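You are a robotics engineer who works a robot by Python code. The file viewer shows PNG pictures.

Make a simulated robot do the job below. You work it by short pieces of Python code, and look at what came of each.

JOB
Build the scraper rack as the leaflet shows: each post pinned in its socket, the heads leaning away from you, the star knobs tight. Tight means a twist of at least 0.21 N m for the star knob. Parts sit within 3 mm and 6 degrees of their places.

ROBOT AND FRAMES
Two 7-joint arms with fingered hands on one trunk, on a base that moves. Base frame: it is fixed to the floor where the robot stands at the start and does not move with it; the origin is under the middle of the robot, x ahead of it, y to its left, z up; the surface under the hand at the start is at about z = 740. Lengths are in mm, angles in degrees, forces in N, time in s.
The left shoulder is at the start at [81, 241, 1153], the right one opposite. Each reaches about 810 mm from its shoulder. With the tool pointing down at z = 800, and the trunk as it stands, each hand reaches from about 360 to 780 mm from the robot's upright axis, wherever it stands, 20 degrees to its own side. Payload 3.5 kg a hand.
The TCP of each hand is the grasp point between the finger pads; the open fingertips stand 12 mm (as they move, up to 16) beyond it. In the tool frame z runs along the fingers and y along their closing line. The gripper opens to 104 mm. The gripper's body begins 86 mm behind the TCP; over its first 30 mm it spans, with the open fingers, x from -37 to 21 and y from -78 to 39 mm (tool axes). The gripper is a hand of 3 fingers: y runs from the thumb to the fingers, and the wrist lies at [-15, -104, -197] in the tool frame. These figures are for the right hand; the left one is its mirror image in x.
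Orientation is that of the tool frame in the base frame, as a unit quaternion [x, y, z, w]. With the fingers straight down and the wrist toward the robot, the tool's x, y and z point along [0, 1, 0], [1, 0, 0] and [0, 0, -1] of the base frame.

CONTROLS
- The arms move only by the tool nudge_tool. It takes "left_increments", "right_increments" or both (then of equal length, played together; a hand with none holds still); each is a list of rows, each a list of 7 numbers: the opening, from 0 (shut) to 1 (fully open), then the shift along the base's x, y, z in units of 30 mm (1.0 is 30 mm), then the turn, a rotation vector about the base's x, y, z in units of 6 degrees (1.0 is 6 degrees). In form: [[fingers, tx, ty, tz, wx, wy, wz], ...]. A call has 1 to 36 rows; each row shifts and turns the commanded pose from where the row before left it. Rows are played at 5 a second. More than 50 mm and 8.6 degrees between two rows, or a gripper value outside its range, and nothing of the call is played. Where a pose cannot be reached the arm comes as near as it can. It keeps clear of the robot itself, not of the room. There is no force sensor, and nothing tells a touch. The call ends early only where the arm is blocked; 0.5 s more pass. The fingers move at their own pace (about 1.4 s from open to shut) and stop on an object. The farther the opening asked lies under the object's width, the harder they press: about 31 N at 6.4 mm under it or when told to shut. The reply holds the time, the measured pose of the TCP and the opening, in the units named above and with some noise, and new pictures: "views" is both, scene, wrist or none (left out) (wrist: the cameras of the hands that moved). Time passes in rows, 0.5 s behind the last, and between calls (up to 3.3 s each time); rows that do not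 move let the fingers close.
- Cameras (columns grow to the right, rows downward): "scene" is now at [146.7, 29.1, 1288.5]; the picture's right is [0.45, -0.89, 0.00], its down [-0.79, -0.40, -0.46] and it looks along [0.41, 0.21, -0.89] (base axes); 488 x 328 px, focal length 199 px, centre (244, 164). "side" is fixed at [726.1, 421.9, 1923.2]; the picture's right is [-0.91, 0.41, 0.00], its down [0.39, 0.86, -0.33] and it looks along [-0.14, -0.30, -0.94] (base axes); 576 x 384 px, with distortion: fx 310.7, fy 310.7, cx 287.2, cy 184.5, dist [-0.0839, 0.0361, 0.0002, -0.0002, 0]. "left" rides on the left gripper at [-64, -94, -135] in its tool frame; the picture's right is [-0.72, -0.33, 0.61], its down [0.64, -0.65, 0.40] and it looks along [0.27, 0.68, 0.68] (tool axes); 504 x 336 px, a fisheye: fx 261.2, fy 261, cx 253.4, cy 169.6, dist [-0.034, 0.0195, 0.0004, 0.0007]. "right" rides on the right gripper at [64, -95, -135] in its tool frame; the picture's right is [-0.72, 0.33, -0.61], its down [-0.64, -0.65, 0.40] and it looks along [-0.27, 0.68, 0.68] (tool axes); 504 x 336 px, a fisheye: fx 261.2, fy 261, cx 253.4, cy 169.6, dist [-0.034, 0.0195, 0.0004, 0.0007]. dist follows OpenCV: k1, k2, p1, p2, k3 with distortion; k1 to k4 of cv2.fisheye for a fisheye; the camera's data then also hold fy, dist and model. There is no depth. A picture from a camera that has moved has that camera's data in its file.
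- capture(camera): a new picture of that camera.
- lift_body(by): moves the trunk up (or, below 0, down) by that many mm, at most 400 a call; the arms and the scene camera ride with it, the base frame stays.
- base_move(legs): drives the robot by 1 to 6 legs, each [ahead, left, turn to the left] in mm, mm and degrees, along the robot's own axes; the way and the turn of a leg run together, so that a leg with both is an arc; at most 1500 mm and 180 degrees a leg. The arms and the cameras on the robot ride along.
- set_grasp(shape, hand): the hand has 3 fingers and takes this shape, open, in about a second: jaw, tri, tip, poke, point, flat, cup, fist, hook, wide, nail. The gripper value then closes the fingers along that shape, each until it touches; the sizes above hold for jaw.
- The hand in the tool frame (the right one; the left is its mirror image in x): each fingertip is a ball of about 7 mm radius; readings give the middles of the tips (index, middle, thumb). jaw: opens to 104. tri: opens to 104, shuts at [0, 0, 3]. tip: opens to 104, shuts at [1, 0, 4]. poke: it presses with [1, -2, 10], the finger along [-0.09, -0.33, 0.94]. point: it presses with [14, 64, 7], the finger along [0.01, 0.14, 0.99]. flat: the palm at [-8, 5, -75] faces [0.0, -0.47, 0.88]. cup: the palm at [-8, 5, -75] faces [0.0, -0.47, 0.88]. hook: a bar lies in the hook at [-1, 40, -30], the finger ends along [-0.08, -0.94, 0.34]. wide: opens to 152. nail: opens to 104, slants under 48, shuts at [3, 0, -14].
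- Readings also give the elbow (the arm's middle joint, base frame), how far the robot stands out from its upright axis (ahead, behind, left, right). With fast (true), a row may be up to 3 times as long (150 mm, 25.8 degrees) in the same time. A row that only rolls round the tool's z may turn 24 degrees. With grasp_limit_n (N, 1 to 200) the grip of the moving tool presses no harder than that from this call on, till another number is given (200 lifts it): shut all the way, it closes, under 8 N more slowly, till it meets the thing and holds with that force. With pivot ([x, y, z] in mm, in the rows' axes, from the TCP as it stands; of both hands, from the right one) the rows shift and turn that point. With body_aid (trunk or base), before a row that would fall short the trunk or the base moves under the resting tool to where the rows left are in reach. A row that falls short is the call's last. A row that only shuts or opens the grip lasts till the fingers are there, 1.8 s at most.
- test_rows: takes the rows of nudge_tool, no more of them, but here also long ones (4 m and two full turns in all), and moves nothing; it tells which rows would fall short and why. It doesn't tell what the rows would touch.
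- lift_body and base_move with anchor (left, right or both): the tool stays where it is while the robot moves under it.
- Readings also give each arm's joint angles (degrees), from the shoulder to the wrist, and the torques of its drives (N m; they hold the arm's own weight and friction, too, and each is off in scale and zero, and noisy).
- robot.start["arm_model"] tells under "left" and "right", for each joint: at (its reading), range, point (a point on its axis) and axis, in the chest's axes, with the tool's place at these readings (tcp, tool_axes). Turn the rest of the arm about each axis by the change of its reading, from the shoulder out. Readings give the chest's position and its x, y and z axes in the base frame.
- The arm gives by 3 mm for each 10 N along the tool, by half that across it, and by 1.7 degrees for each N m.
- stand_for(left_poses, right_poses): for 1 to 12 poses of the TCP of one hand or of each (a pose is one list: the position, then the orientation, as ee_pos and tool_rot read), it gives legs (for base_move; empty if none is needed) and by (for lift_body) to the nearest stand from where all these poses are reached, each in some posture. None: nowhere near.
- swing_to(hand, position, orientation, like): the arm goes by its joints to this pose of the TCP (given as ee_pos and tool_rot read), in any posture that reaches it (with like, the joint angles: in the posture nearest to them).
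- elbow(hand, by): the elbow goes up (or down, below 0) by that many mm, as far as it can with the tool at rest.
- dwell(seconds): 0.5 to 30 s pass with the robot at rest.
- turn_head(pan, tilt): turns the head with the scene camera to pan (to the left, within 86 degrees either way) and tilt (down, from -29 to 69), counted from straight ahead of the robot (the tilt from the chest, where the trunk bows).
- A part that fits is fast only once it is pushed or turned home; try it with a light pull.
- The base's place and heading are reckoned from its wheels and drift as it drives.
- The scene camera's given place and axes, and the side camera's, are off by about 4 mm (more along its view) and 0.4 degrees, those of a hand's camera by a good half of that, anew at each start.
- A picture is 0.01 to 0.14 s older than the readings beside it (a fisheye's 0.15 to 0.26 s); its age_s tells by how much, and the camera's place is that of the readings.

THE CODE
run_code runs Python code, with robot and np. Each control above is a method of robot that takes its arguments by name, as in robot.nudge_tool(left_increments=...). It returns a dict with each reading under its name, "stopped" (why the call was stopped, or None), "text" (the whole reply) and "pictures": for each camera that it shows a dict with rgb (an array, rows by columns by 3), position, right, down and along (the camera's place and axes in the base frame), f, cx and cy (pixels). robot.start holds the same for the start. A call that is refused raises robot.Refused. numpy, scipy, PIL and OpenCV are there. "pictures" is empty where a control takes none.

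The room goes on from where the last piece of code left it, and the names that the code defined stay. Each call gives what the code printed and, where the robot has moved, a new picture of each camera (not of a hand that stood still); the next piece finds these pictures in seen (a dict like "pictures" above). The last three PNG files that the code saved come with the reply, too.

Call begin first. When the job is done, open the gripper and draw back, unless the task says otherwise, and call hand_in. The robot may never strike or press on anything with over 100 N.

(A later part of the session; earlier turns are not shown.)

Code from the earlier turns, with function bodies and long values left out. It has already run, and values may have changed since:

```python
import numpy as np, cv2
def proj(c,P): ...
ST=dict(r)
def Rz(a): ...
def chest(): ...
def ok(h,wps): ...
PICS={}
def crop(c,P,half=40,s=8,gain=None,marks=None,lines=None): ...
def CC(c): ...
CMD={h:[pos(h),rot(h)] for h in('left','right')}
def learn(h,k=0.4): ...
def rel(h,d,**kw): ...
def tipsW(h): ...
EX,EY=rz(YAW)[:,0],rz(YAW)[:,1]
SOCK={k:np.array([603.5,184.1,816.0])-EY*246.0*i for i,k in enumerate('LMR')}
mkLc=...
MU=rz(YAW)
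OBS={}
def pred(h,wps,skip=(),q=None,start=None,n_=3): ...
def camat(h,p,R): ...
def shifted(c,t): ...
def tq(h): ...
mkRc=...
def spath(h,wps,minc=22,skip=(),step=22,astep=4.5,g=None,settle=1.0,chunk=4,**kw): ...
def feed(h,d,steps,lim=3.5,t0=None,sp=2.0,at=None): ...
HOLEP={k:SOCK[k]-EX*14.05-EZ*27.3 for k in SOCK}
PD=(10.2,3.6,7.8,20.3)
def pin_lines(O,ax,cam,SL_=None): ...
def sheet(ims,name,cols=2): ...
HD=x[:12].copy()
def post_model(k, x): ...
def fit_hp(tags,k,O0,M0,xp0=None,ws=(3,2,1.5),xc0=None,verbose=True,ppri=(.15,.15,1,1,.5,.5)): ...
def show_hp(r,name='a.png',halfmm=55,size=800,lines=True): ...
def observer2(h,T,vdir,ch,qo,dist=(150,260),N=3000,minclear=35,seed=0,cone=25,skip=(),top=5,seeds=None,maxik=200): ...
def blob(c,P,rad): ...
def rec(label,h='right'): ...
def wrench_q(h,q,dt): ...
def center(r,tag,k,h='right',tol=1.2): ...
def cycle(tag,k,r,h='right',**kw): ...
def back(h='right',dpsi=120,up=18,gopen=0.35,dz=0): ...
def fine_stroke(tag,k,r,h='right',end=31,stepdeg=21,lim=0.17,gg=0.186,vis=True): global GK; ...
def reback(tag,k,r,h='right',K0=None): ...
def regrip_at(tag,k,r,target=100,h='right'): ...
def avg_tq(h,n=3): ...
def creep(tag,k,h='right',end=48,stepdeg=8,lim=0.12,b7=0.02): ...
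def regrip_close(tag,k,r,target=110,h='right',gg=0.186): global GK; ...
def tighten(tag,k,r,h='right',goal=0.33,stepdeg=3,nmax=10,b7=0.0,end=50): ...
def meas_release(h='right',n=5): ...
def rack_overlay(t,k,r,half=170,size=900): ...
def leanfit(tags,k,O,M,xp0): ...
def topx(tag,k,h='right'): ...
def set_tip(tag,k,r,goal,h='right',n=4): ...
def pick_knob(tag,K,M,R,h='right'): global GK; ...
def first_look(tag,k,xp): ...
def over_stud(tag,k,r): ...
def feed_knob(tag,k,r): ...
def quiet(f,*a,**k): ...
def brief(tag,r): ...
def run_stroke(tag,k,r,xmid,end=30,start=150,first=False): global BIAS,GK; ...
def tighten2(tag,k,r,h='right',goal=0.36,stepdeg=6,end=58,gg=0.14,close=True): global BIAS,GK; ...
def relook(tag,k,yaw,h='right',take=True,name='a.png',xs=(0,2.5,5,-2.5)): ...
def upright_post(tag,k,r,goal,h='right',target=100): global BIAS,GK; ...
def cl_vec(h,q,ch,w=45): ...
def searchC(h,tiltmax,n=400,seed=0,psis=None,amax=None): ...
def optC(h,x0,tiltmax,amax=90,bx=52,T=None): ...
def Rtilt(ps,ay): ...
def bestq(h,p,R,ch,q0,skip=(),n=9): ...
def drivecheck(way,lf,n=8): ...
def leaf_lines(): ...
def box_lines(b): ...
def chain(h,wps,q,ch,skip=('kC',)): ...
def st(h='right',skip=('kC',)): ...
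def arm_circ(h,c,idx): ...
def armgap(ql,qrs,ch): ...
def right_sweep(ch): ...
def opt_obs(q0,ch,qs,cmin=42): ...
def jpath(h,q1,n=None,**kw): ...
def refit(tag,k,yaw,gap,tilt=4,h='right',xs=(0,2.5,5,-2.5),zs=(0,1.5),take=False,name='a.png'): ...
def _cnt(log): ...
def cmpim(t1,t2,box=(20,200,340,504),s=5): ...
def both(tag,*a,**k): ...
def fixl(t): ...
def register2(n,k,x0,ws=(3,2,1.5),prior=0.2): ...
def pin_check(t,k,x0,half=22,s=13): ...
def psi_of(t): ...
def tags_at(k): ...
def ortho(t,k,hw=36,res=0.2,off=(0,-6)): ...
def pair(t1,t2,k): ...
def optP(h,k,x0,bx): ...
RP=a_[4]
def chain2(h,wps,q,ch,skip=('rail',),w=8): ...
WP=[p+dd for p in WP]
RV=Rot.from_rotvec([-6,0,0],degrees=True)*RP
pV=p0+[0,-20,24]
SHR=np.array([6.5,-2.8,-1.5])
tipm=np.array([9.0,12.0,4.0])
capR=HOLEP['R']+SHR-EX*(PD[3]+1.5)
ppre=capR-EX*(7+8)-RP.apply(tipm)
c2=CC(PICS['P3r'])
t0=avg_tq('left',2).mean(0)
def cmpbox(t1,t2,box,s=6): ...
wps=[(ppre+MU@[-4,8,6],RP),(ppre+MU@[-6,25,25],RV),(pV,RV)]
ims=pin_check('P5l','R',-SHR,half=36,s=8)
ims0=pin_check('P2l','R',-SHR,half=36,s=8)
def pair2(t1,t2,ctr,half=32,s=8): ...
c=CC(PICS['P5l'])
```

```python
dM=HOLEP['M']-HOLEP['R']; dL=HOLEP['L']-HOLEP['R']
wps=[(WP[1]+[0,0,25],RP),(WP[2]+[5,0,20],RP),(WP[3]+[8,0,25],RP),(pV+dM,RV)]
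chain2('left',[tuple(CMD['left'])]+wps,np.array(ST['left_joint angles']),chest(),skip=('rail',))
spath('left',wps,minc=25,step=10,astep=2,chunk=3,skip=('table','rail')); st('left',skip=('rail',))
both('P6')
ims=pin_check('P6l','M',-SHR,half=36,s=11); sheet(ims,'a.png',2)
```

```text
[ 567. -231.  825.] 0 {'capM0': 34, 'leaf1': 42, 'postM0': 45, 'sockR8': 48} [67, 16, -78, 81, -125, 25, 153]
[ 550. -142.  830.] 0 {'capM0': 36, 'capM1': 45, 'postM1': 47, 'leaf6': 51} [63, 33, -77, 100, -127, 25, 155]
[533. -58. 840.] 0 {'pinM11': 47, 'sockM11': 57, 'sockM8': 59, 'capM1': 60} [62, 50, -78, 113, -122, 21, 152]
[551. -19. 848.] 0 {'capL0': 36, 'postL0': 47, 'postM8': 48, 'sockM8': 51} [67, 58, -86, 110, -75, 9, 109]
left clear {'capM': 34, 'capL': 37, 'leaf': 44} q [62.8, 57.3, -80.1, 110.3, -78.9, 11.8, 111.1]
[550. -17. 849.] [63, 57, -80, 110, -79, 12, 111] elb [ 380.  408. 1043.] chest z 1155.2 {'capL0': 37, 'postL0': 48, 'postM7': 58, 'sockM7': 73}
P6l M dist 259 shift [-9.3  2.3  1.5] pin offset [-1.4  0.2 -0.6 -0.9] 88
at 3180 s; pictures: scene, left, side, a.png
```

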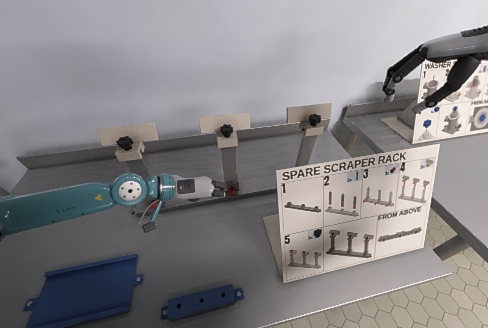

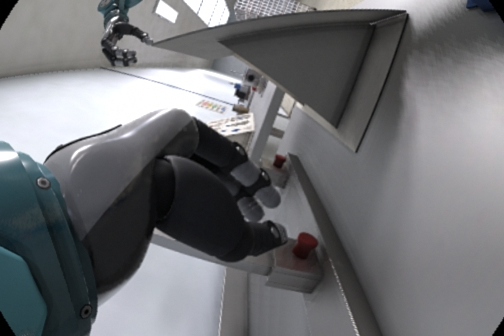

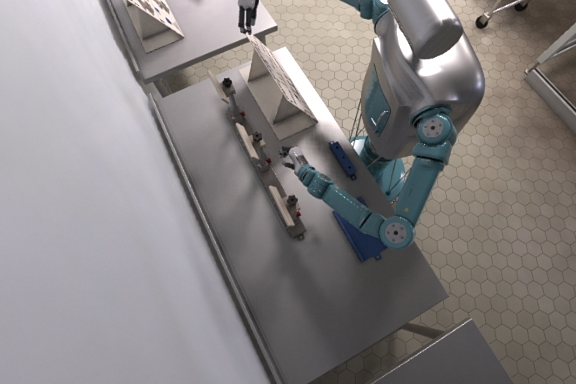

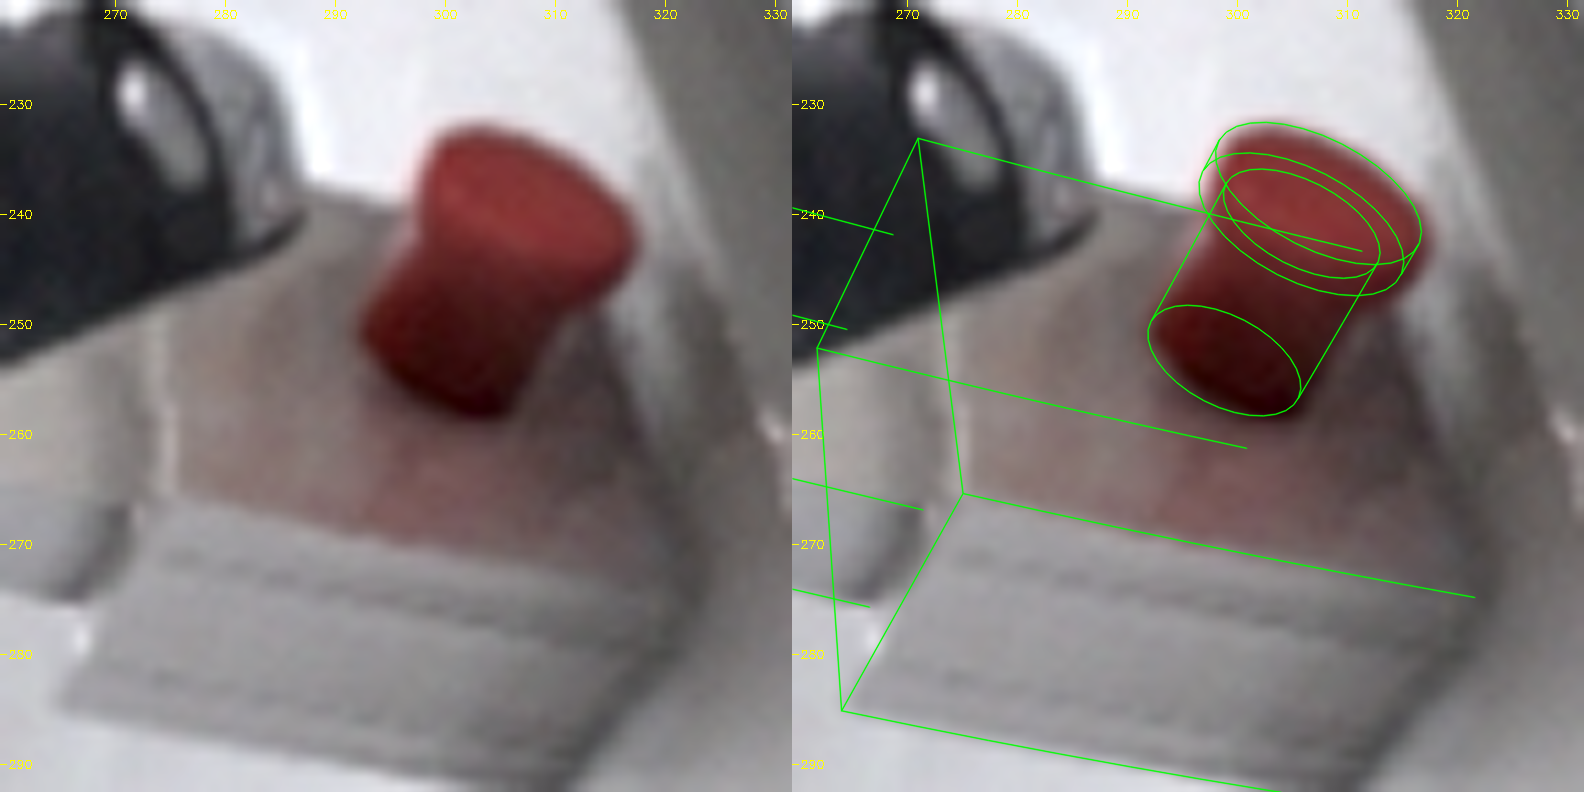

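```python
def press_pin(k,sh,tag0,tag,dk):
    capP=HOLEP[k]+sh-EX*(PD[3]+1.2)+EY*1.5; pp=capP-EX*(7+8)-RP.apply(tipm); pv=CMD['left'][0].copy(); Rv_=CMD['left'][1]
    wps=[(pp+MU@[-6,25,25],Rv_),(pp+MU@[-4,8,6],RP),(pp,RP)]
    spath('left',wps,minc=20,step=6,astep=1.5,chunk=3,skip=('table','rail','pin'+k)); print((tipsW('left')-capP)@MU)
    t0=avg_tq('left',2).mean(0)
    feed('left',EX,[2,2,1.5,1,1,1,1,1,1,1,1,1,1],t0=t0,lim=8.5,sp=1.2); print((tipsW('left')-capP)@MU)
    rel('left',-EX*14,step=2.5,free=False,check=False); learn('left')
    spath('left',[(pp+MU@[-4,8,6],RP),(pp+MU@[-6,25,25],Rv_),(pv,Rv_)],minc=20,step=6,astep=1.5,chunk=3,skip=('table','rail','pin'+k))
    both(tag); ims=pin_check(tag+'l',k,-sh,half=36,s=8); ims0=pin_check(tag0+'l',k,-sh,half=36,s=8)
    uv=proj(shifted(CC(PICS[tag+'l']),-sh),HOLEP[k])[0]
    sheet([ims0[0],ims[0],pair2(tag0+'l',tag+'l',uv+[2,6])],'a.png',3)
    sheet([cmpim('P0r',tag+'r',box=(0,290,90,290),s=4)],'b.png',1)
press_pin('M',np.array([9.0,-2.3,-1.3]),'P6','P7',dM)
```

```text
left clear {'sockM': 23, 'table': 26, 'postM': 30} q [65.5, 45.1, -88.2, 96.5, -87.5, 10.3, 116.9]
[[-31.2   0.1  -8.8]
 [-16.8  -0.6  -1.5]
 [-17.6  23.9 -13.2]]
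2 F [-0.2  0.5  0.3] [-0.0, 0.01, -0.06] [ 1.1  0.7 -0.6]
4 F [ 0.8 -0.9 -1. ] [0.04, 0.08, -0.03] [ 1.3  1.3 -1. ]
5.5 F [-2.6  1.  -0.4] [-0.16, -0.53, -0.06] [ 1.2  0.2 -1.2]
6.5 F [-4.3  0.2  0.5] [-0.18, -0.62, -0.25] [ 0.1 -0.1  1.1]
7.5 F [-2.9  0.3 -1. ] [-0.09, -0.58, -0.12] [-0.  -0.4  0.2]
8.5 F [-3.9  0.3  0. ] [-0.19, -0.62, -0.18] [-1.  -0.2 -0.1]
9.5 F [-4.7 -1.7 -2.5] [-0.32, -0.97, -0.17] [-2.  -0.2 -0.1]
  path err [-3.  -0.5  0.2] [-0.1  0.1 -0.6]
10.5 F [-7.8  0.7  0. ] [-0.48, -1.34, -0.25] [-3.  -0.5  0.2]
  path err [-3.9 -0.4 -0.1] [-0.1  0.2 -0.6]
11.5 F [-10.5   0.4  -0.3] [-0.6, -1.78, -0.38] [-3.9 -0.4 -0.1]
load
[[-23.6   0.7  -8.5]
 [ -8.6  -1.4   0.2]
 [ -9.7  24.4 -13. ]]
left clear {'sockM': 25, 'postM': 32, 'capL': 32} q [65.5, 57.4, -83.0, 110.2, -76.6, 10.9, 109.7]
P7l M dist 258 shift [-8.9  3.   1.6] pin offset [-0.6  0.3 -1.3 -0.7] 88
P6l M dist 259 shift [-9.3  2.3  1.4] pin offset [-1.4  0.2 -0.6 -0.9] 88
align [ 1.5 -1.6] pin shift px [0.5 1.6]
at 3204 s; pictures: scene, side, a.png, b.png
```

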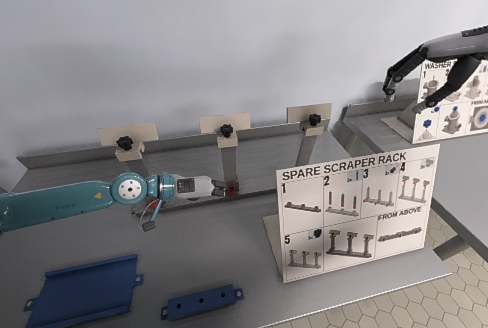

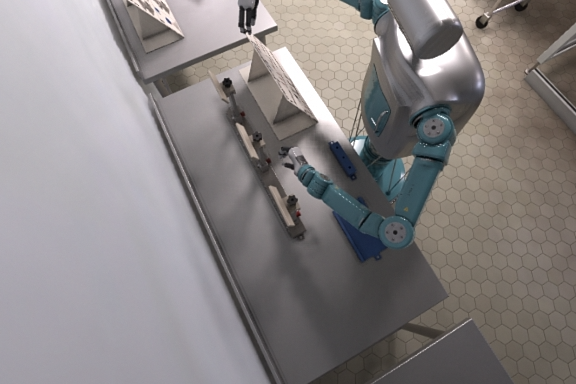

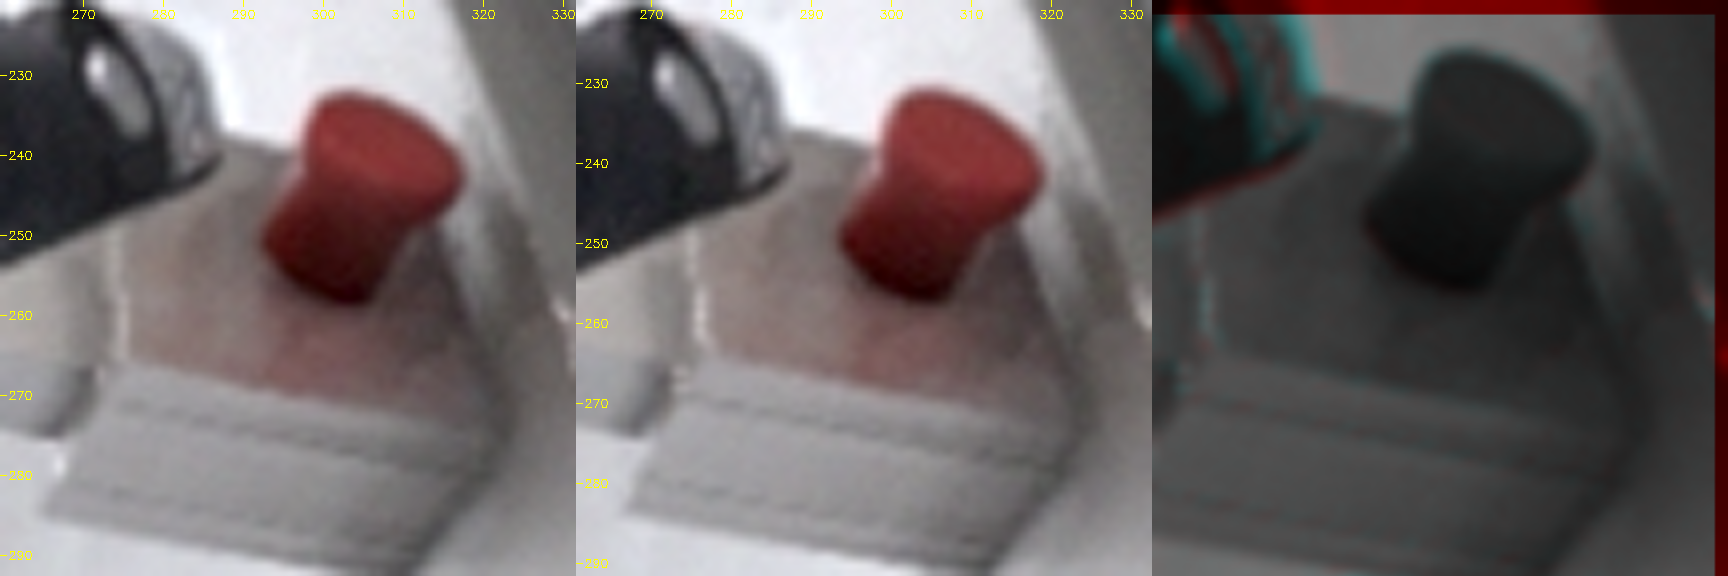

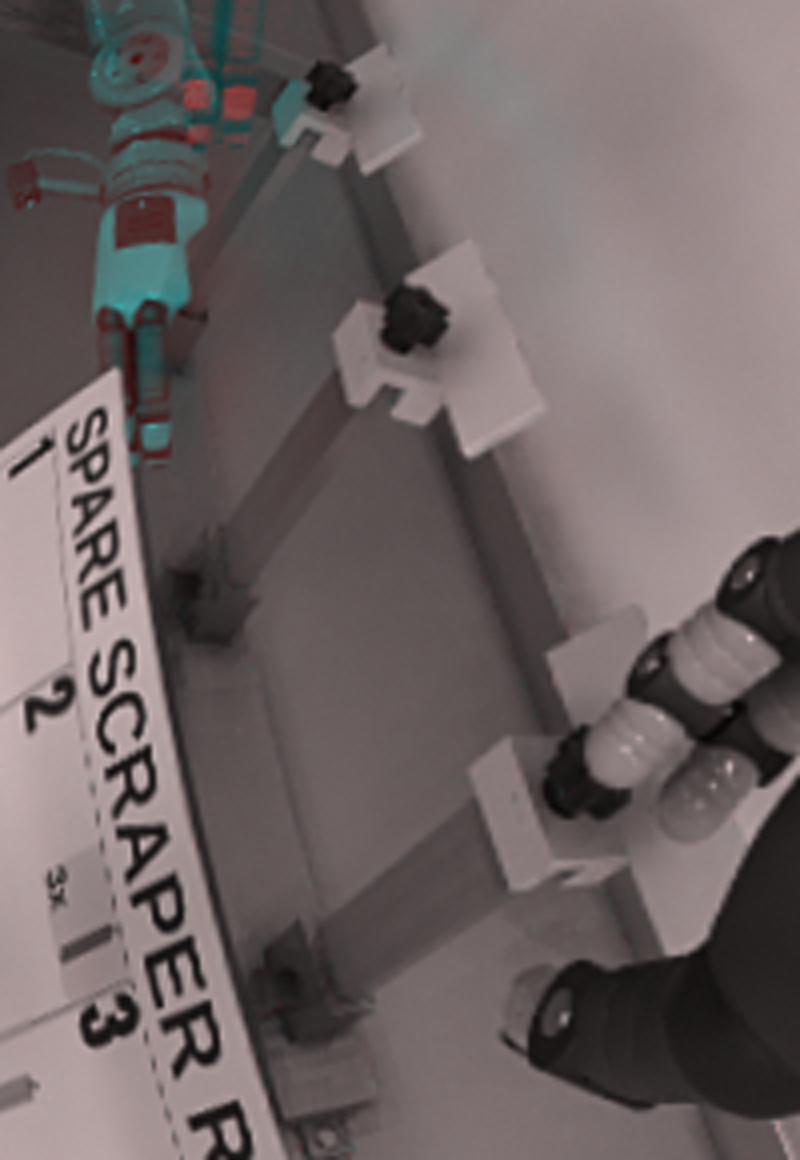

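```python
p1=pV+dL+[3,0,0]
wps=[(pV+dM+[-25,40,5],RV),(p1+[-20,-60,5],RV),(p1,RV)]
q=chain2('left',[tuple(CMD['left'])]+wps,np.array(ST['left_joint angles']),chest(),skip=('rail',))
ppL=HOLEP['L']+[11,-1,-1.3]-EX*(PD[3]+16.2)-RP.apply(tipm)
q=chain2('left',[(p1,RV),(ppL+MU@[-6,25,25],RV),(ppL,RP),(ppL+EX*10,RP)],q,chest(),skip=('rail','pinL'))
print(ok('left',wps+[(ppL,RP)]))
```

```text
[526.  21. 853.] 0 {'capL0': 43, 'postL0': 54, 'postM8': 59, 'sockM8': 61} [58, 66, -77, 117, -70, 11, 100]
[519. 167. 853.] 0 {'capL1': 59, 'pinL11': 62, 'postL8': 67, 'postL1': 69} [18, 85, -41, 112, -16, 30, 43]
[539. 227. 848.] 0 {'postL8': 45, 'sockL8': 48, 'pinL8': 51, 'pinL11': 54} [16, 87, -40, 100, -9, 43, 37]
[549. 217. 808.] 0 {'sockL8': 27, 'postL8': 34, 'table11': 52, 'cradle4': 62} [18, 78, -41, 94, -18, 44, 39]
[557. 193. 783.] 0 {'sockL8': 21, 'table11': 28, 'postL8': 28, 'cradle4': 53} [26, 74, -47, 96, -32, 37, 50]
[567. 193. 783.] 0 {'sockL8': 11, 'postL8': 18, 'table11': 28, 'cradle4': 55} [28, 72, -48, 93, -34, 38, 52]
True
at 3204 s; pictures: scene, side
```

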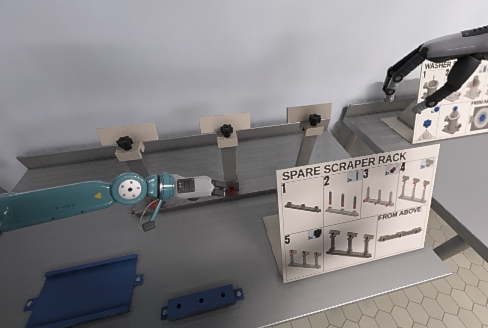

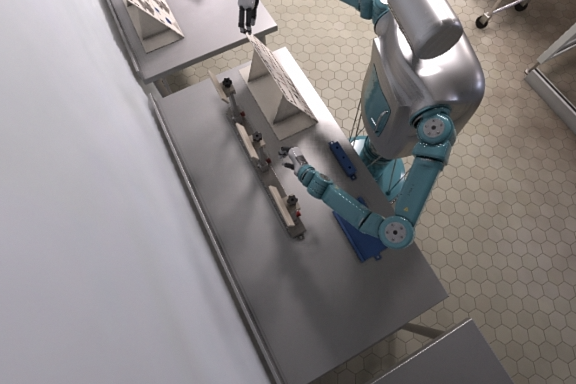

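```python
spath('left',wps,minc=25,step=10,astep=2,chunk=3,skip=('table','rail')); st('left',skip=('rail',))
both('P8')
ims=pin_check('P8l','L',[-10,2,1.4],half=36,s=11); sheet(ims,'a.png',2)
```

```text
left clear {'postL': 44, 'sockL': 47, 'capL': 49} q [18.2, 87.1, -42.0, 100.0, -9.2, 43.3, 36.7]
[540. 228. 848.] [18, 87, -42, 100, -9, 43, 37] elb [ 275.  495. 1120.] chest z 1155.6 {'postL7': 54, 'sockL7': 70, 'pinL7': 75, 'capL3': 75}
P8l L dist 258 shift [-11.3   3.9   1.3] pin offset [-1.7  0.1 -0.1 -0.1] 91
at 3215 s; pictures: scene, left, side, a.png
```

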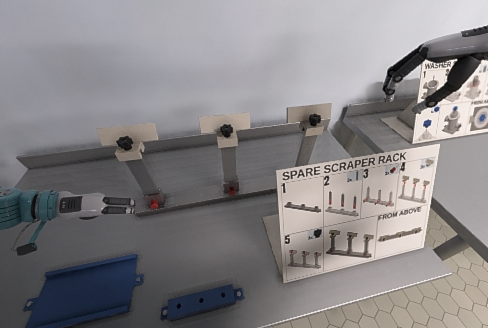

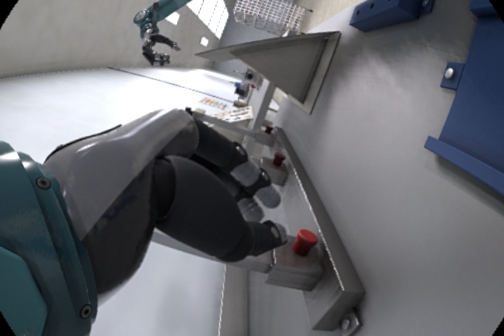

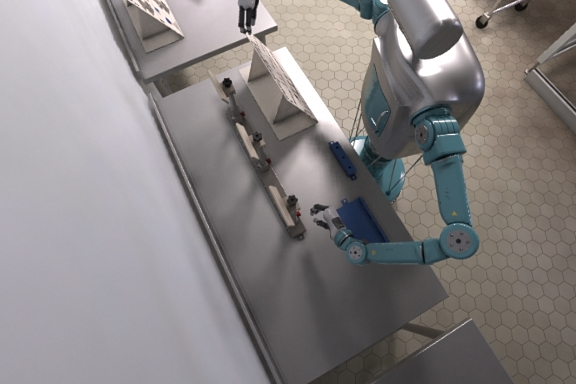

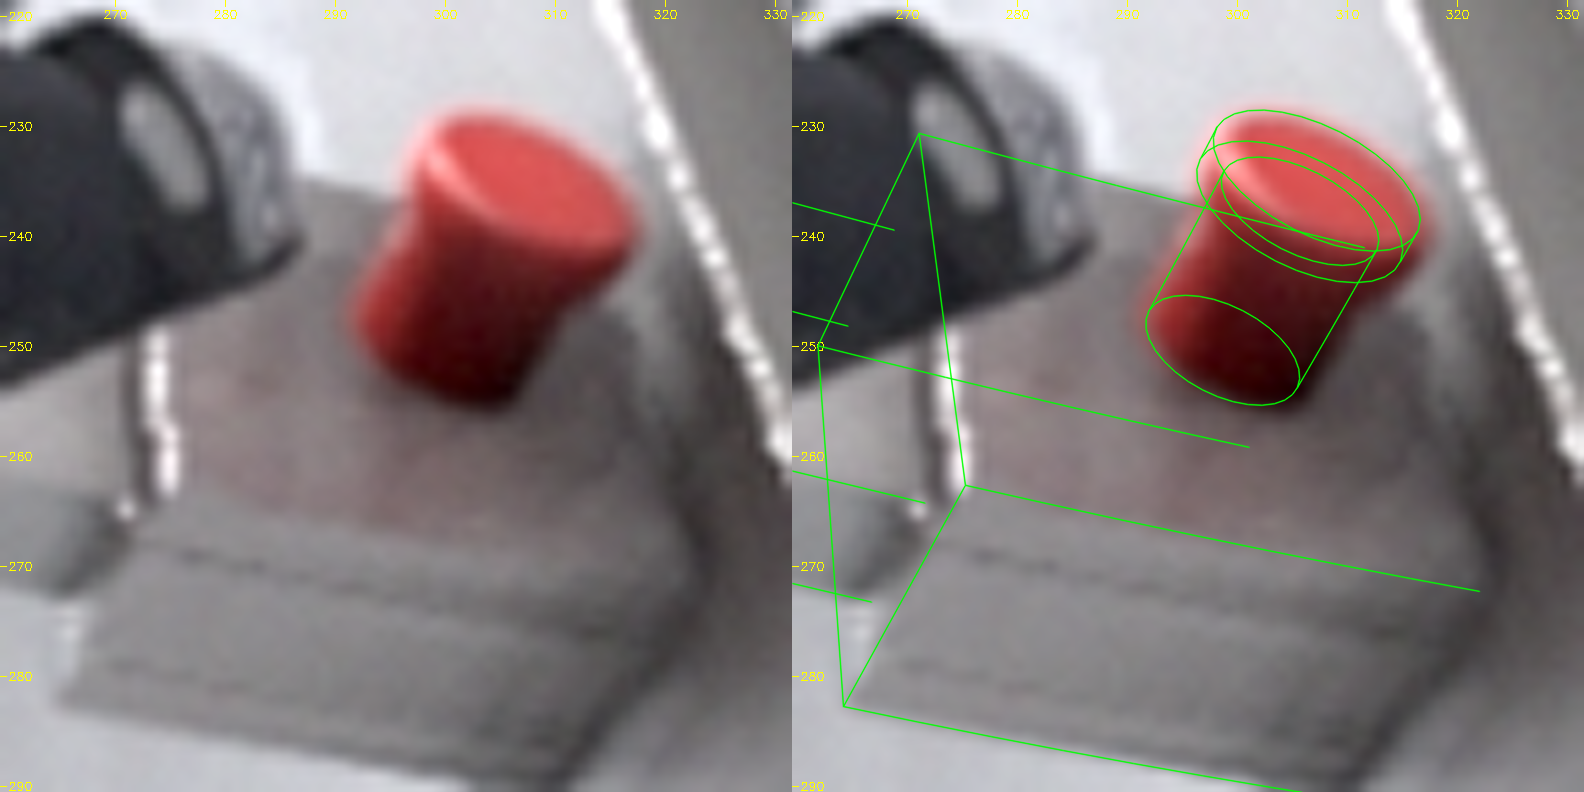

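```python
for k in ('sockL','postL','pinL','capL','headL'):
    c_,M_,h_=OBS[k]; OBS[k]=(c_+[6,-2,0],M_,h_)
press_pin('L',np.array([11.3,-3.5,-1.0]),'P8','P9',dL)
```

```text
left clear {'sockL': 26, 'table': 28, 'postL': 33} q [27.6, 74.0, -49.1, 95.4, -31.0, 36.5, 49.7]
[[-29.4   2.6  -8.7]
 [-14.3   2.4  -0.2]
 [-15.9  26.4 -13. ]]
2 F [ 0.  -0.1  0. ] [0.04, -0.01, -0.04] [-1.4 -0.7 -0.1]
4 F [ 0.2 -0.2 -0.2] [0.05, -0.01, 0.02] [ 0.3 -2.1 -0.1]
5.5 F [-0.4  0.3  0.1] [0.04, -0.04, 0.02] [-0.4 -1.5  0.5]
6.5 F [-2.6 -0.1  0.4] [-0.03, -0.52, -0.08] [-0.9 -0.3 -0.1]
7.5 F [-2.9 -0.   0.5] [0.01, -0.62, -0.1] [-1.9 -0.4 -0.1]
  path err [-3.  -1.1 -0.8] [-0.1  0.1 -0.2]
8.5 F [-5.3 -0.2  0.4] [0.05, -1.16, -0.14] [-3.  -1.1 -0.8]
  path err [-3.9 -0.2 -0.5] [-0.1  0.2 -0.4]
9.5 F [-7.8  0.2  0.9] [-0.01, -1.64, -0.18] [-3.9 -0.2 -0.5]
  path err [-3.8 -1.   1.4] [-0.1  0.2 -0.4]
10.5 F [-8.5  0.6  0.5] [0.09, -1.74, -0.24] [-3.8 -1.   1.4]
load
[[-23.8   1.1  -6.9]
 [ -8.8  -0.    1.3]
 [-10.1  24.8 -11.3]]
left clear {'sockL': 32, 'table': 36, 'postL': 39} q [16.9, 87.4, -41.0, 100.4, -8.2, 43.0, 35.9]
P9l L dist 257 shift [-11.4   2.7   1.7] pin offset [-1.   0.3 -0.6 -0.1] 92
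P8l L dist 258 shift [-11.4   4.    1.2] pin offset [-1.8  0.1 -0.2 -0.1] 91
align [1.5 1. ] pin shift px [0.1 1. ]
at 3239 s; pictures: scene, side, a.png, b.png
```

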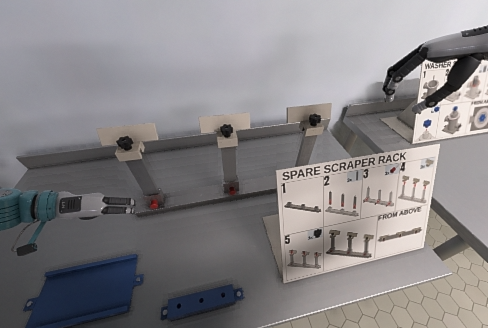

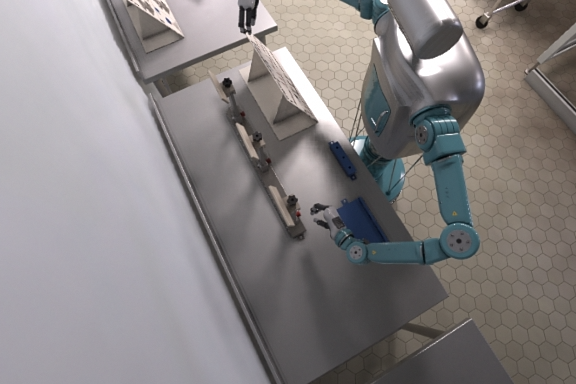

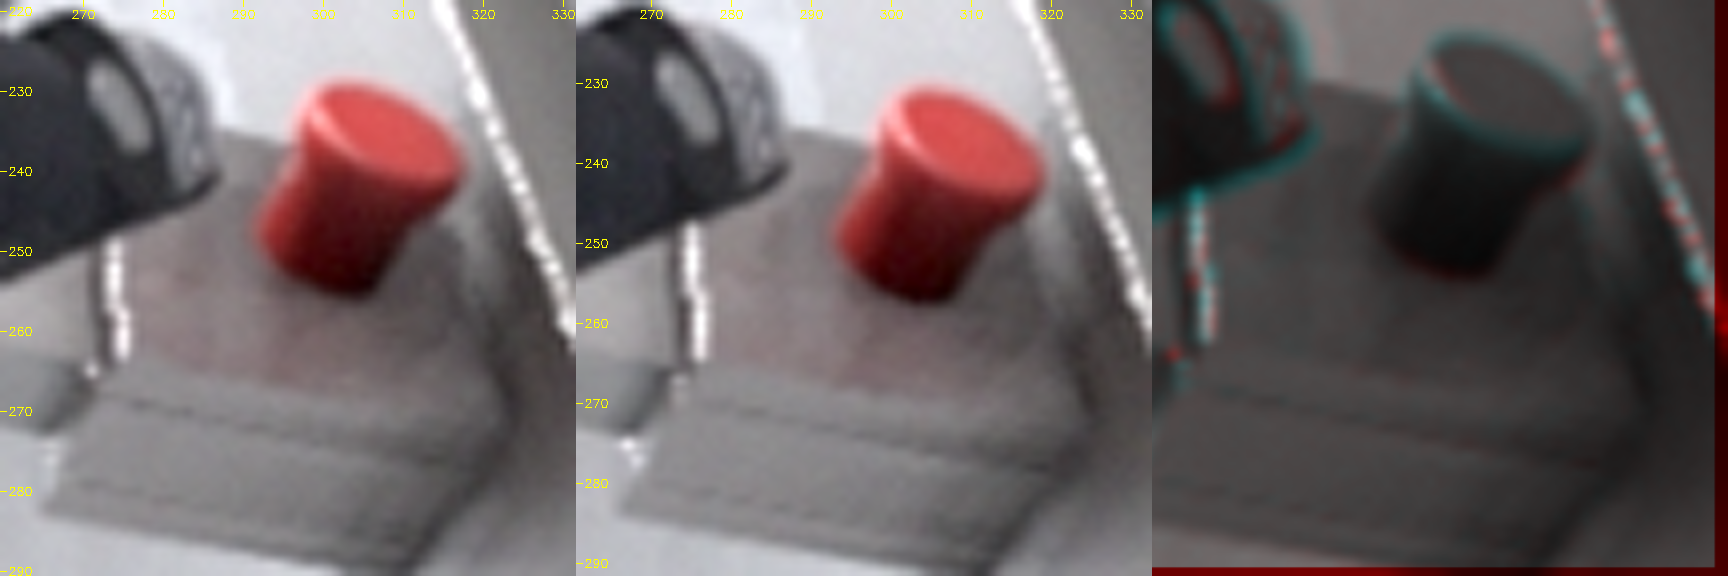

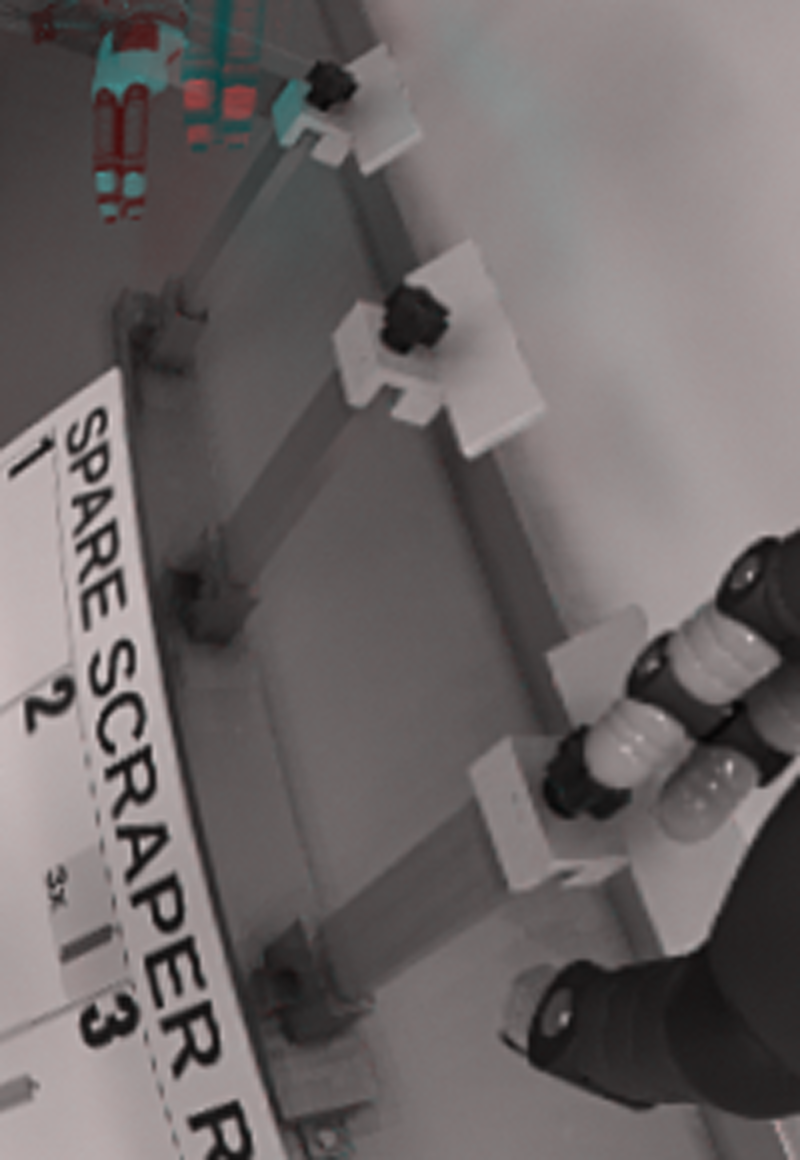

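```python
res=observer2('left',np.array([612,184,905.]),[0.3,-0.93,-0.2],chest(),np.array(ST['right_joint angles']),dist=(300,380),cone=14,N=2500,maxik=60,minclear=55,seeds=[ST['left_joint angles']],top=30)
ok_=[]
for p,R,d in res:
    c=camat('left',p,R); pts=np.array([SOCK[k]*[1,1,0]+[10,0,0]+o for k in 'LM' for o in ([0,0,770],[0,0,900],[0,0,1020],[50,65,1034],[50,-65,1034])]); uv=proj(c,pts)
    ins=(uv[:,0]>5)&(uv[:,0]<499)&(uv[:,1]>5)&(uv[:,1]<331); occ=np.array([mkLc[int(np.clip(v,0,335)),int(np.clip(u,0,503))]>0 for u,v in uv])
    ok_.append((int((ins&~occ).sum()),p,R,d,np.degrees((R*CMD['left'][1].inv()).magnitude())))
ok_.sort(key=lambda a:(-a[0],a[4]))
for a in ok_[:5]: print(a[0],a[1].round(),a[3]['q'],a[3]['cl'],round(a[4]))
```

```text
2320 58
53 [ 640.2  343.5 1014.2] {'d': 300, 'ang': 1, 'v': [0.32, -0.93, -0.2], 'uv': array([412., 122.]), 'cl': {'headL': 66, 'capL': 107, 'postL': 118}, 'q': array([ 20.,  92., -37.,  77.,  26.,  69.,  21.]), 'z': [0.73, -0.56, -0.39]}
53 [507.7 285.4 996.2] {'d': 300, 'ang': 1, 'v': [0.32, -0.92, -0.21], 'uv': array([402., 223.]), 'cl': {'capL': 102, 'headL': 111, 'postL': 115}, 'q': array([ 23., 105., -49.,  95.,   7.,  81., -38.]), 'z': [0.55, -0.82, -0.13]}
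53 [663.  360.3 985.8] {'d': 307, 'ang': 2, 'v': [0.29, -0.93, -0.23], 'uv': array([408., 117.]), 'cl': {'headL': 82, 'capL': 128, 'postL': 140}, 'q': array([ 25.,  84., -31.,  68.,   7.,  63.,  51.]), 'z': [0.6, -0.54, -0.59]}
54 [660.9 358.5 973.6] {'d': 310, 'ang': 1, 'v': [0.28, -0.94, -0.2], 'uv': array([380., 106.]), 'cl': {'headL': 80, 'capL': 123, 'postL': 134}, 'q': array([ 27.,  82., -30.,  67.,  -0.,  65.,  49.]), 'z': [0.61, -0.51, -0.61]}
54 [640.5 349.7 931.3] {'d': 302, 'ang': 3, 'v': [0.36, -0.91, -0.19], 'uv': array([356., 121.]), 'cl': {'headL': 78, 'capL': 116, 'postL': 125}, 'q': array([ 26.,  83., -34.,  69.,  -2.,  61.,  66.]), 'z': [0.4, -0.54, -0.74]}
54 [657.  362.8 936. ] {'d': 302, 'ang': 4, 'v': [0.33, -0.93, -0.14], 'uv': array([362.,  92.]), 'cl': {'headL': 87, 'capL': 128, 'postL': 139}, 'q': array([ 24.,  83., -34.,  69.,   4.,  59.,  52.]), 'z': [0.56, -0.47, -0.68]}
54 [647.7 347.  935.5] {'d': 304, 'ang': 3, 'v': [0.3, -0.94, -0.16], 'uv': array([349., 120.]), 'cl': {'headL': 73, 'capL': 113, 'postL': 123}, 'q': array([ 32.,  78., -34.,  63.,  -9.,  69.,  62.]), 'z': [0.45, -0.56, -0.7]}
54 [643.3 359.4 917.7] {'d': 302, 'ang': 4, 'v': [0.36, -0.91, -0.19], 'uv': array([366., 111.]), 'cl': {'headL': 93, 'capL': 129, 'postL': 137}, 'q': array([ 26.,  82., -36.,  67.,  -2.,  59.,  74.]), 'z': [0.35, -0.54, -0.76]}
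54 [651.8 375.9 911.7] {'d': 306, 'ang': 3, 'v': [0.35, -0.92, -0.19], 'uv': array([372.,  87.]), 'cl': {'headL': 108, 'capL': 146, 'table': 153}, 'q': array([ 26.,  83., -36.,  67.,  -3.,  56.,  74.]), 'z': [0.37, -0.48, -0.79]}
55 [638.3 355.9 897.2] {'d': 301, 'ang': 2, 'v': [0.32, -0.92, -0.23], 'uv': array([402., 188.]), 'cl': {'headL': 118, 'postL': 138, 'table': 142}, 'q': array([ 32.,  75., -45.,  56.,   4.,  63., 114.]), 'z': [0.07, -0.86, -0.5]}
55 [618.9 340.4 883.7] {'d': 302, 'ang': 1, 'v': [0.31, -0.93, -0.19], 'uv': array([375., 201.]), 'cl': {'table': 114, 'postL': 119, 'headL': 120}, 'q': array([ 32.,  71., -48.,  52.,   5.,  70., 128.]), 'z': [-0.06, -0.95, -0.31]}
55 [565.7 301.5 969. ] {'d': 306, 'ang': 3, 'v': [0.3, -0.94, -0.14], 'uv': array([334., 216.]), 'cl': {'headL': 69, 'capL': 73, 'postL': 84}, 'q': array([ 20.,  92., -35.,  82.,  -1.,  79.,   4.]), 'z': [0.58, -0.7, -0.42]}
55 [ 559.8  311.4 1032.3] {'d': 304, 'ang': 1, 'v': [0.3, -0.94, -0.18], 'uv': array([381., 110.]), 'cl': {'headL': 78, 'capL': 86, 'postL': 97}, 'q': array([ 29., 103., -60.,  93.,  28.,  78., -51.]), 'z': [0.77, -0.62, 0.15]}
56 [655.9 371.5 896.5] {'d': 303, 'ang': 2, 'v': [0.28, -0.93, -0.24], 'uv': array([411., 137.]), 'cl': {'headL': 124, 'table': 139, 'postL': 155}, 'q': array([ 40.,  73., -44.,  51., -12.,  65., 107.]), 'z': [0.11, -0.71, -0.7]}
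56 [602.7 345.7 873.1] {'d': 304, 'ang': 2, 'v': [0.31, -0.92, -0.23], 'uv': array([367., 152.]), 'cl': {'table': 116, 'postL': 123, 'sockL': 129}, 'q': array([ 35.,  73., -48.,  53.,  -8.,  70., 129.]), 'z': [-0.17, -0.85, -0.49]}
56 [616.8 327.5 929. ] {'d': 307, 'ang': 2, 'v': [0.31, -0.92, -0.22], 'uv': array([339., 201.]), 'cl': {'headL': 72, 'capL': 100, 'postL': 102}, 'q': array([ 41.,  68., -42.,  47.,  -9.,  84., 104.]), 'z': [-0.05, -0.84, -0.53]}
56 [646.7 366.2 922.3] {'d': 306, 'ang': 3, 'v': [0.35, -0.91, -0.22], 'uv': array([416., 194.]), 'cl': {'headL': 110, 'capL': 144, 'postL': 150}, 'q': array([ 27.,  78., -42.,  59.,  13.,  62.,  98.]), 'z': [0.22, -0.82, -0.53]}
56 [491.7 301.2 932.2] {'d': 300, 'ang': 4, 'v': [0.24, -0.95, -0.21], 'uv': array([400., 222.]), 'cl': {'cradle': 127, 'capL': 127, 'postL': 137}, 'q': array([ 23., 104., -55.,  96.,  -6.,  69., -86.]), 'z': [0.36, -0.93, 0.02]}
56 [618.8 354.8 853.6] {'d': 301, 'ang': 2, 'v': [0.27, -0.95, -0.18], 'uv': array([404., 169.]), 'cl': {'table': 95, 'sockL': 132, 'rail': 133}, 'q': array([ 36.,  70., -52.,  47.,  -5.,  68., 136.]), 'z': [-0.11, -0.91, -0.4]}
57 [608.2 367.1 858.8] {'d': 308, 'ang': 2, 'v': [0.32, -0.92, -0.21], 'uv': array([341.,  83.]), 'cl': {'table': 104, 'headL': 129, 'postL': 141}, 'q': array([ 39.,  74., -44.,  53., -26.,  71., 112.]), 'z': [-0.11, -0.59, -0.8]}
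57 [529.3 306.6 891.2] {'d': 300, 'ang': 2, 'v': [0.26, -0.94, -0.22], 'uv': array([360., 230.]), 'cl': {'table': 91, 'cradle': 95, 'postL': 111}, 'q': array([  33.,  100.,  -71.,   97.,    6.,   46., -130.]), 'z': [0.35, -0.93, 0.12]}
57 [ 519.4  301.8 1012.9] {'d': 303, 'ang': 4, 'v': [0.23, -0.95, -0.2], 'uv': array([417., 190.]), 'cl': {'capL': 105, 'headL': 106, 'postL': 117}, 'q': array([ 22.,  98., -45.,  85.,   6.,  92., -39.]), 'z': [0.5, -0.87, 0.01]}
57 [ 573.7  304.6 1019.8] {'d': 306, 'ang': 2, 'v': [0.28, -0.93, -0.22], 'uv': array([393., 215.]), 'cl': {'headL': 62, 'capL': 75, 'postL': 85}, 'q': array([ 24.,  87., -30.,  75.,   2.,  88.,  20.]), 'z': [0.51, -0.78, -0.35]}
57 [547.6 294.2 952.9] {'d': 304, 'ang': 3, 'v': [0.26, -0.95, -0.19], 'uv': array([314., 184.]), 'cl': {'capL': 79, 'headL': 87, 'postL': 88}, 'q': array([ 34., 103., -68., 102.,  15.,  54., -92.]), 'z': [0.66, -0.73, 0.19]}
57 [506.8 325.1 855.3] {'d': 300, 'ang': 1, 'v': [0.32, -0.92, -0.21], 'uv': array([363.,  97.]), 'cl': {'table': 76, 'cradle': 97, 'rail': 121}, 'q': array([ 58.,  82., -95.,  66.,   1.,  73., 164.]), 'z': [-0.4, -0.91, -0.07]}
57 [457.2 303.3 936.3] {'d': 305, 'ang': 1, 'v': [0.31, -0.93, -0.21], 'uv': array([393., 102.]), 'cl': {'cradle': 108, 'table': 125, 'capL': 156}, 'q': array([  24.,   97.,  -65.,   89.,    5.,   78., -139.]), 'z': [0.01, -0.92, 0.39]}
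57 [632.7 349.5 996.2] {'d': 314, 'ang': 1, 'v': [0.32, -0.93, -0.19], 'uv': array([412., 228.]), 'cl': {'headL': 76, 'capL': 117, 'postL': 127}, 'q': array([ 34.,  72., -34.,  52.,   8.,  85.,  72.]), 'z': [0.36, -0.85, -0.4]}
57 [474.9 295.4 993.2] {'d': 306, 'ang': 1, 'v': [0.32, -0.93, -0.2], 'uv': array([392., 103.]), 'cl': {'capL': 133, 'postL': 146, 'headL': 152}, 'q': array([  30.,  103.,  -70.,   97.,   16.,   81., -108.]), 'z': [0.36, -0.81, 0.46]}
57 [612.8 336.  916.6] {'d': 313, 'ang': 1, 'v': [0.32, -0.93, -0.2], 'uv': array([330., 172.]), 'cl': {'headL': 79, 'postL': 109, 'capL': 111}, 'q': array([ 41.,  69., -40.,  48., -14.,  84.,  97.]), 'z': [-0.01, -0.76, -0.65]}
57 [612.7 377.3 845.1] {'d': 308, 'ang': 3, 'v': [0.34, -0.93, -0.17], 'uv': array([420., 135.]), 'cl': {'table': 88, 'rail': 149, 'sockL': 153}, 'q': array([ 29.,  77., -50.,  56.,   0.,  59., 124.]), 'z': [-0.01, -0.83, -0.56]}
10 [661. 359. 974.] [ 27.  82. -30.  67.  -0.  65.  49.] {'headL': 80, 'capL': 123, 'postL': 134} 24
10 [648. 347. 935.] [ 32.  78. -34.  63.  -9.  69.  62.] {'headL': 73, 'capL': 113, 'postL': 123} 25
10 [657. 363. 936.] [ 24.  83. -34.  69.   4.  59.  52.] {'headL': 87, 'capL': 128, 'postL': 139} 29
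10 [663. 360. 986.] [ 25.  84. -31.  68.   7.  63.  51.] {'headL': 82, 'capL': 128, 'postL': 140} 30
10 [641. 350. 931.] [ 26.  83. -34.  69.  -2.  61.  66.] {'headL': 78, 'capL': 116, 'postL': 125} 33
at 3239 s; pictures: none, as the robot has not moved
```

```python
_,pF,RF,d,_=ok_[2]
wps=[([530,330,880],RV),([600,370,915],RF),(pF,RF)]
print(pred('left',wps))
spath('left',wps,minc=35,step=14,astep=3,skip=('table',)); both('F0')
ims=[]; RESF={}
for k,dr in (('L',[10.5,-2.5,-1]),('M',[8,-2,-1]),('R',[5.5,-1.5,-1])):
    PICS['F0l']['mask']=mkLc; PICS['F0r']['mask']=mkRc
    xp=np.r_[dr,-0.6,0,0]; C,Ms,top,Mp=post_model(k,xp); O0=top+Mp[:,2]*(HD[4]+0.5)
    for t in ('F0l','F0r'): PICS[t]['mask']=(PICS[t]['mask']>0)|(blob(PICS[t],O0+[0,0,19],19)>0)
    r=fit_hp(['F0l','F0r'],k,O0,Rz(-2).as_matrix()@Mp,xp0=xp,ws=(3,2,1.3),ppri=(.2,.2,2,1,.15,.15)); RESF[k]=r
    show_hp(r,'f%s.png'%k,halfmm=170)
```

```text
({'postL': 67, 'sockL': 73, 'pinL': 82}, 0, [25, 84, -36, 69, 4, 59, 52])
left clear {'postL': 79, 'sockL': 84, 'headL': 87} q [27.4, 83.5, -38.8, 68.5, 5.3, 59.2, 50.8]
{'F0l': (292, 0.32), 'F0r': (116, 0.31)}
ceiling hole - post top [0.28, 0.42, -0.01] rot [-0.  -0.1 -1.5] | post [ 7.4 -1.6 -0.9 -0.8  1.3  0.1] cams [-0.1, 0.1, -0.3, 0.0, -0.0, -0.0, 0.1, -0.1, -0.0, -0.0, -0.0, -0.1]
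{'F0l': (160, 0.38), 'F0r': (158, 0.31)}
ceiling hole - post top [-0.27, 0.67, -0.08] rot [-0.1 -0.3 -1.9] | post [ 5.3 -1.4 -1.  -1.2  1.2  1.1] cams [0.0, 0.0, -0.2, 0.1, 0.0, 0.0, -0.0, -0.0, 0.1, 0.0, -0.0, -0.0]
{'F0l': (111, 0.54), 'F0r': (120, 0.31)}
ceiling hole - post top [0.99, 0.21, 0.06] rot [ 0.5  0.6 -2.2] | post [ 4.1 -1.7 -1.   2.2 -0.5 -0.3] cams [0.1, 0.0, -0.1, 0.0, 0.0, 0.0, -0.0, -0.0, 0.1, 0.0, -0.0, 0.0]
at 3247 s; pictures: scene, left, side, fL.png, fM.png, fR.png
```

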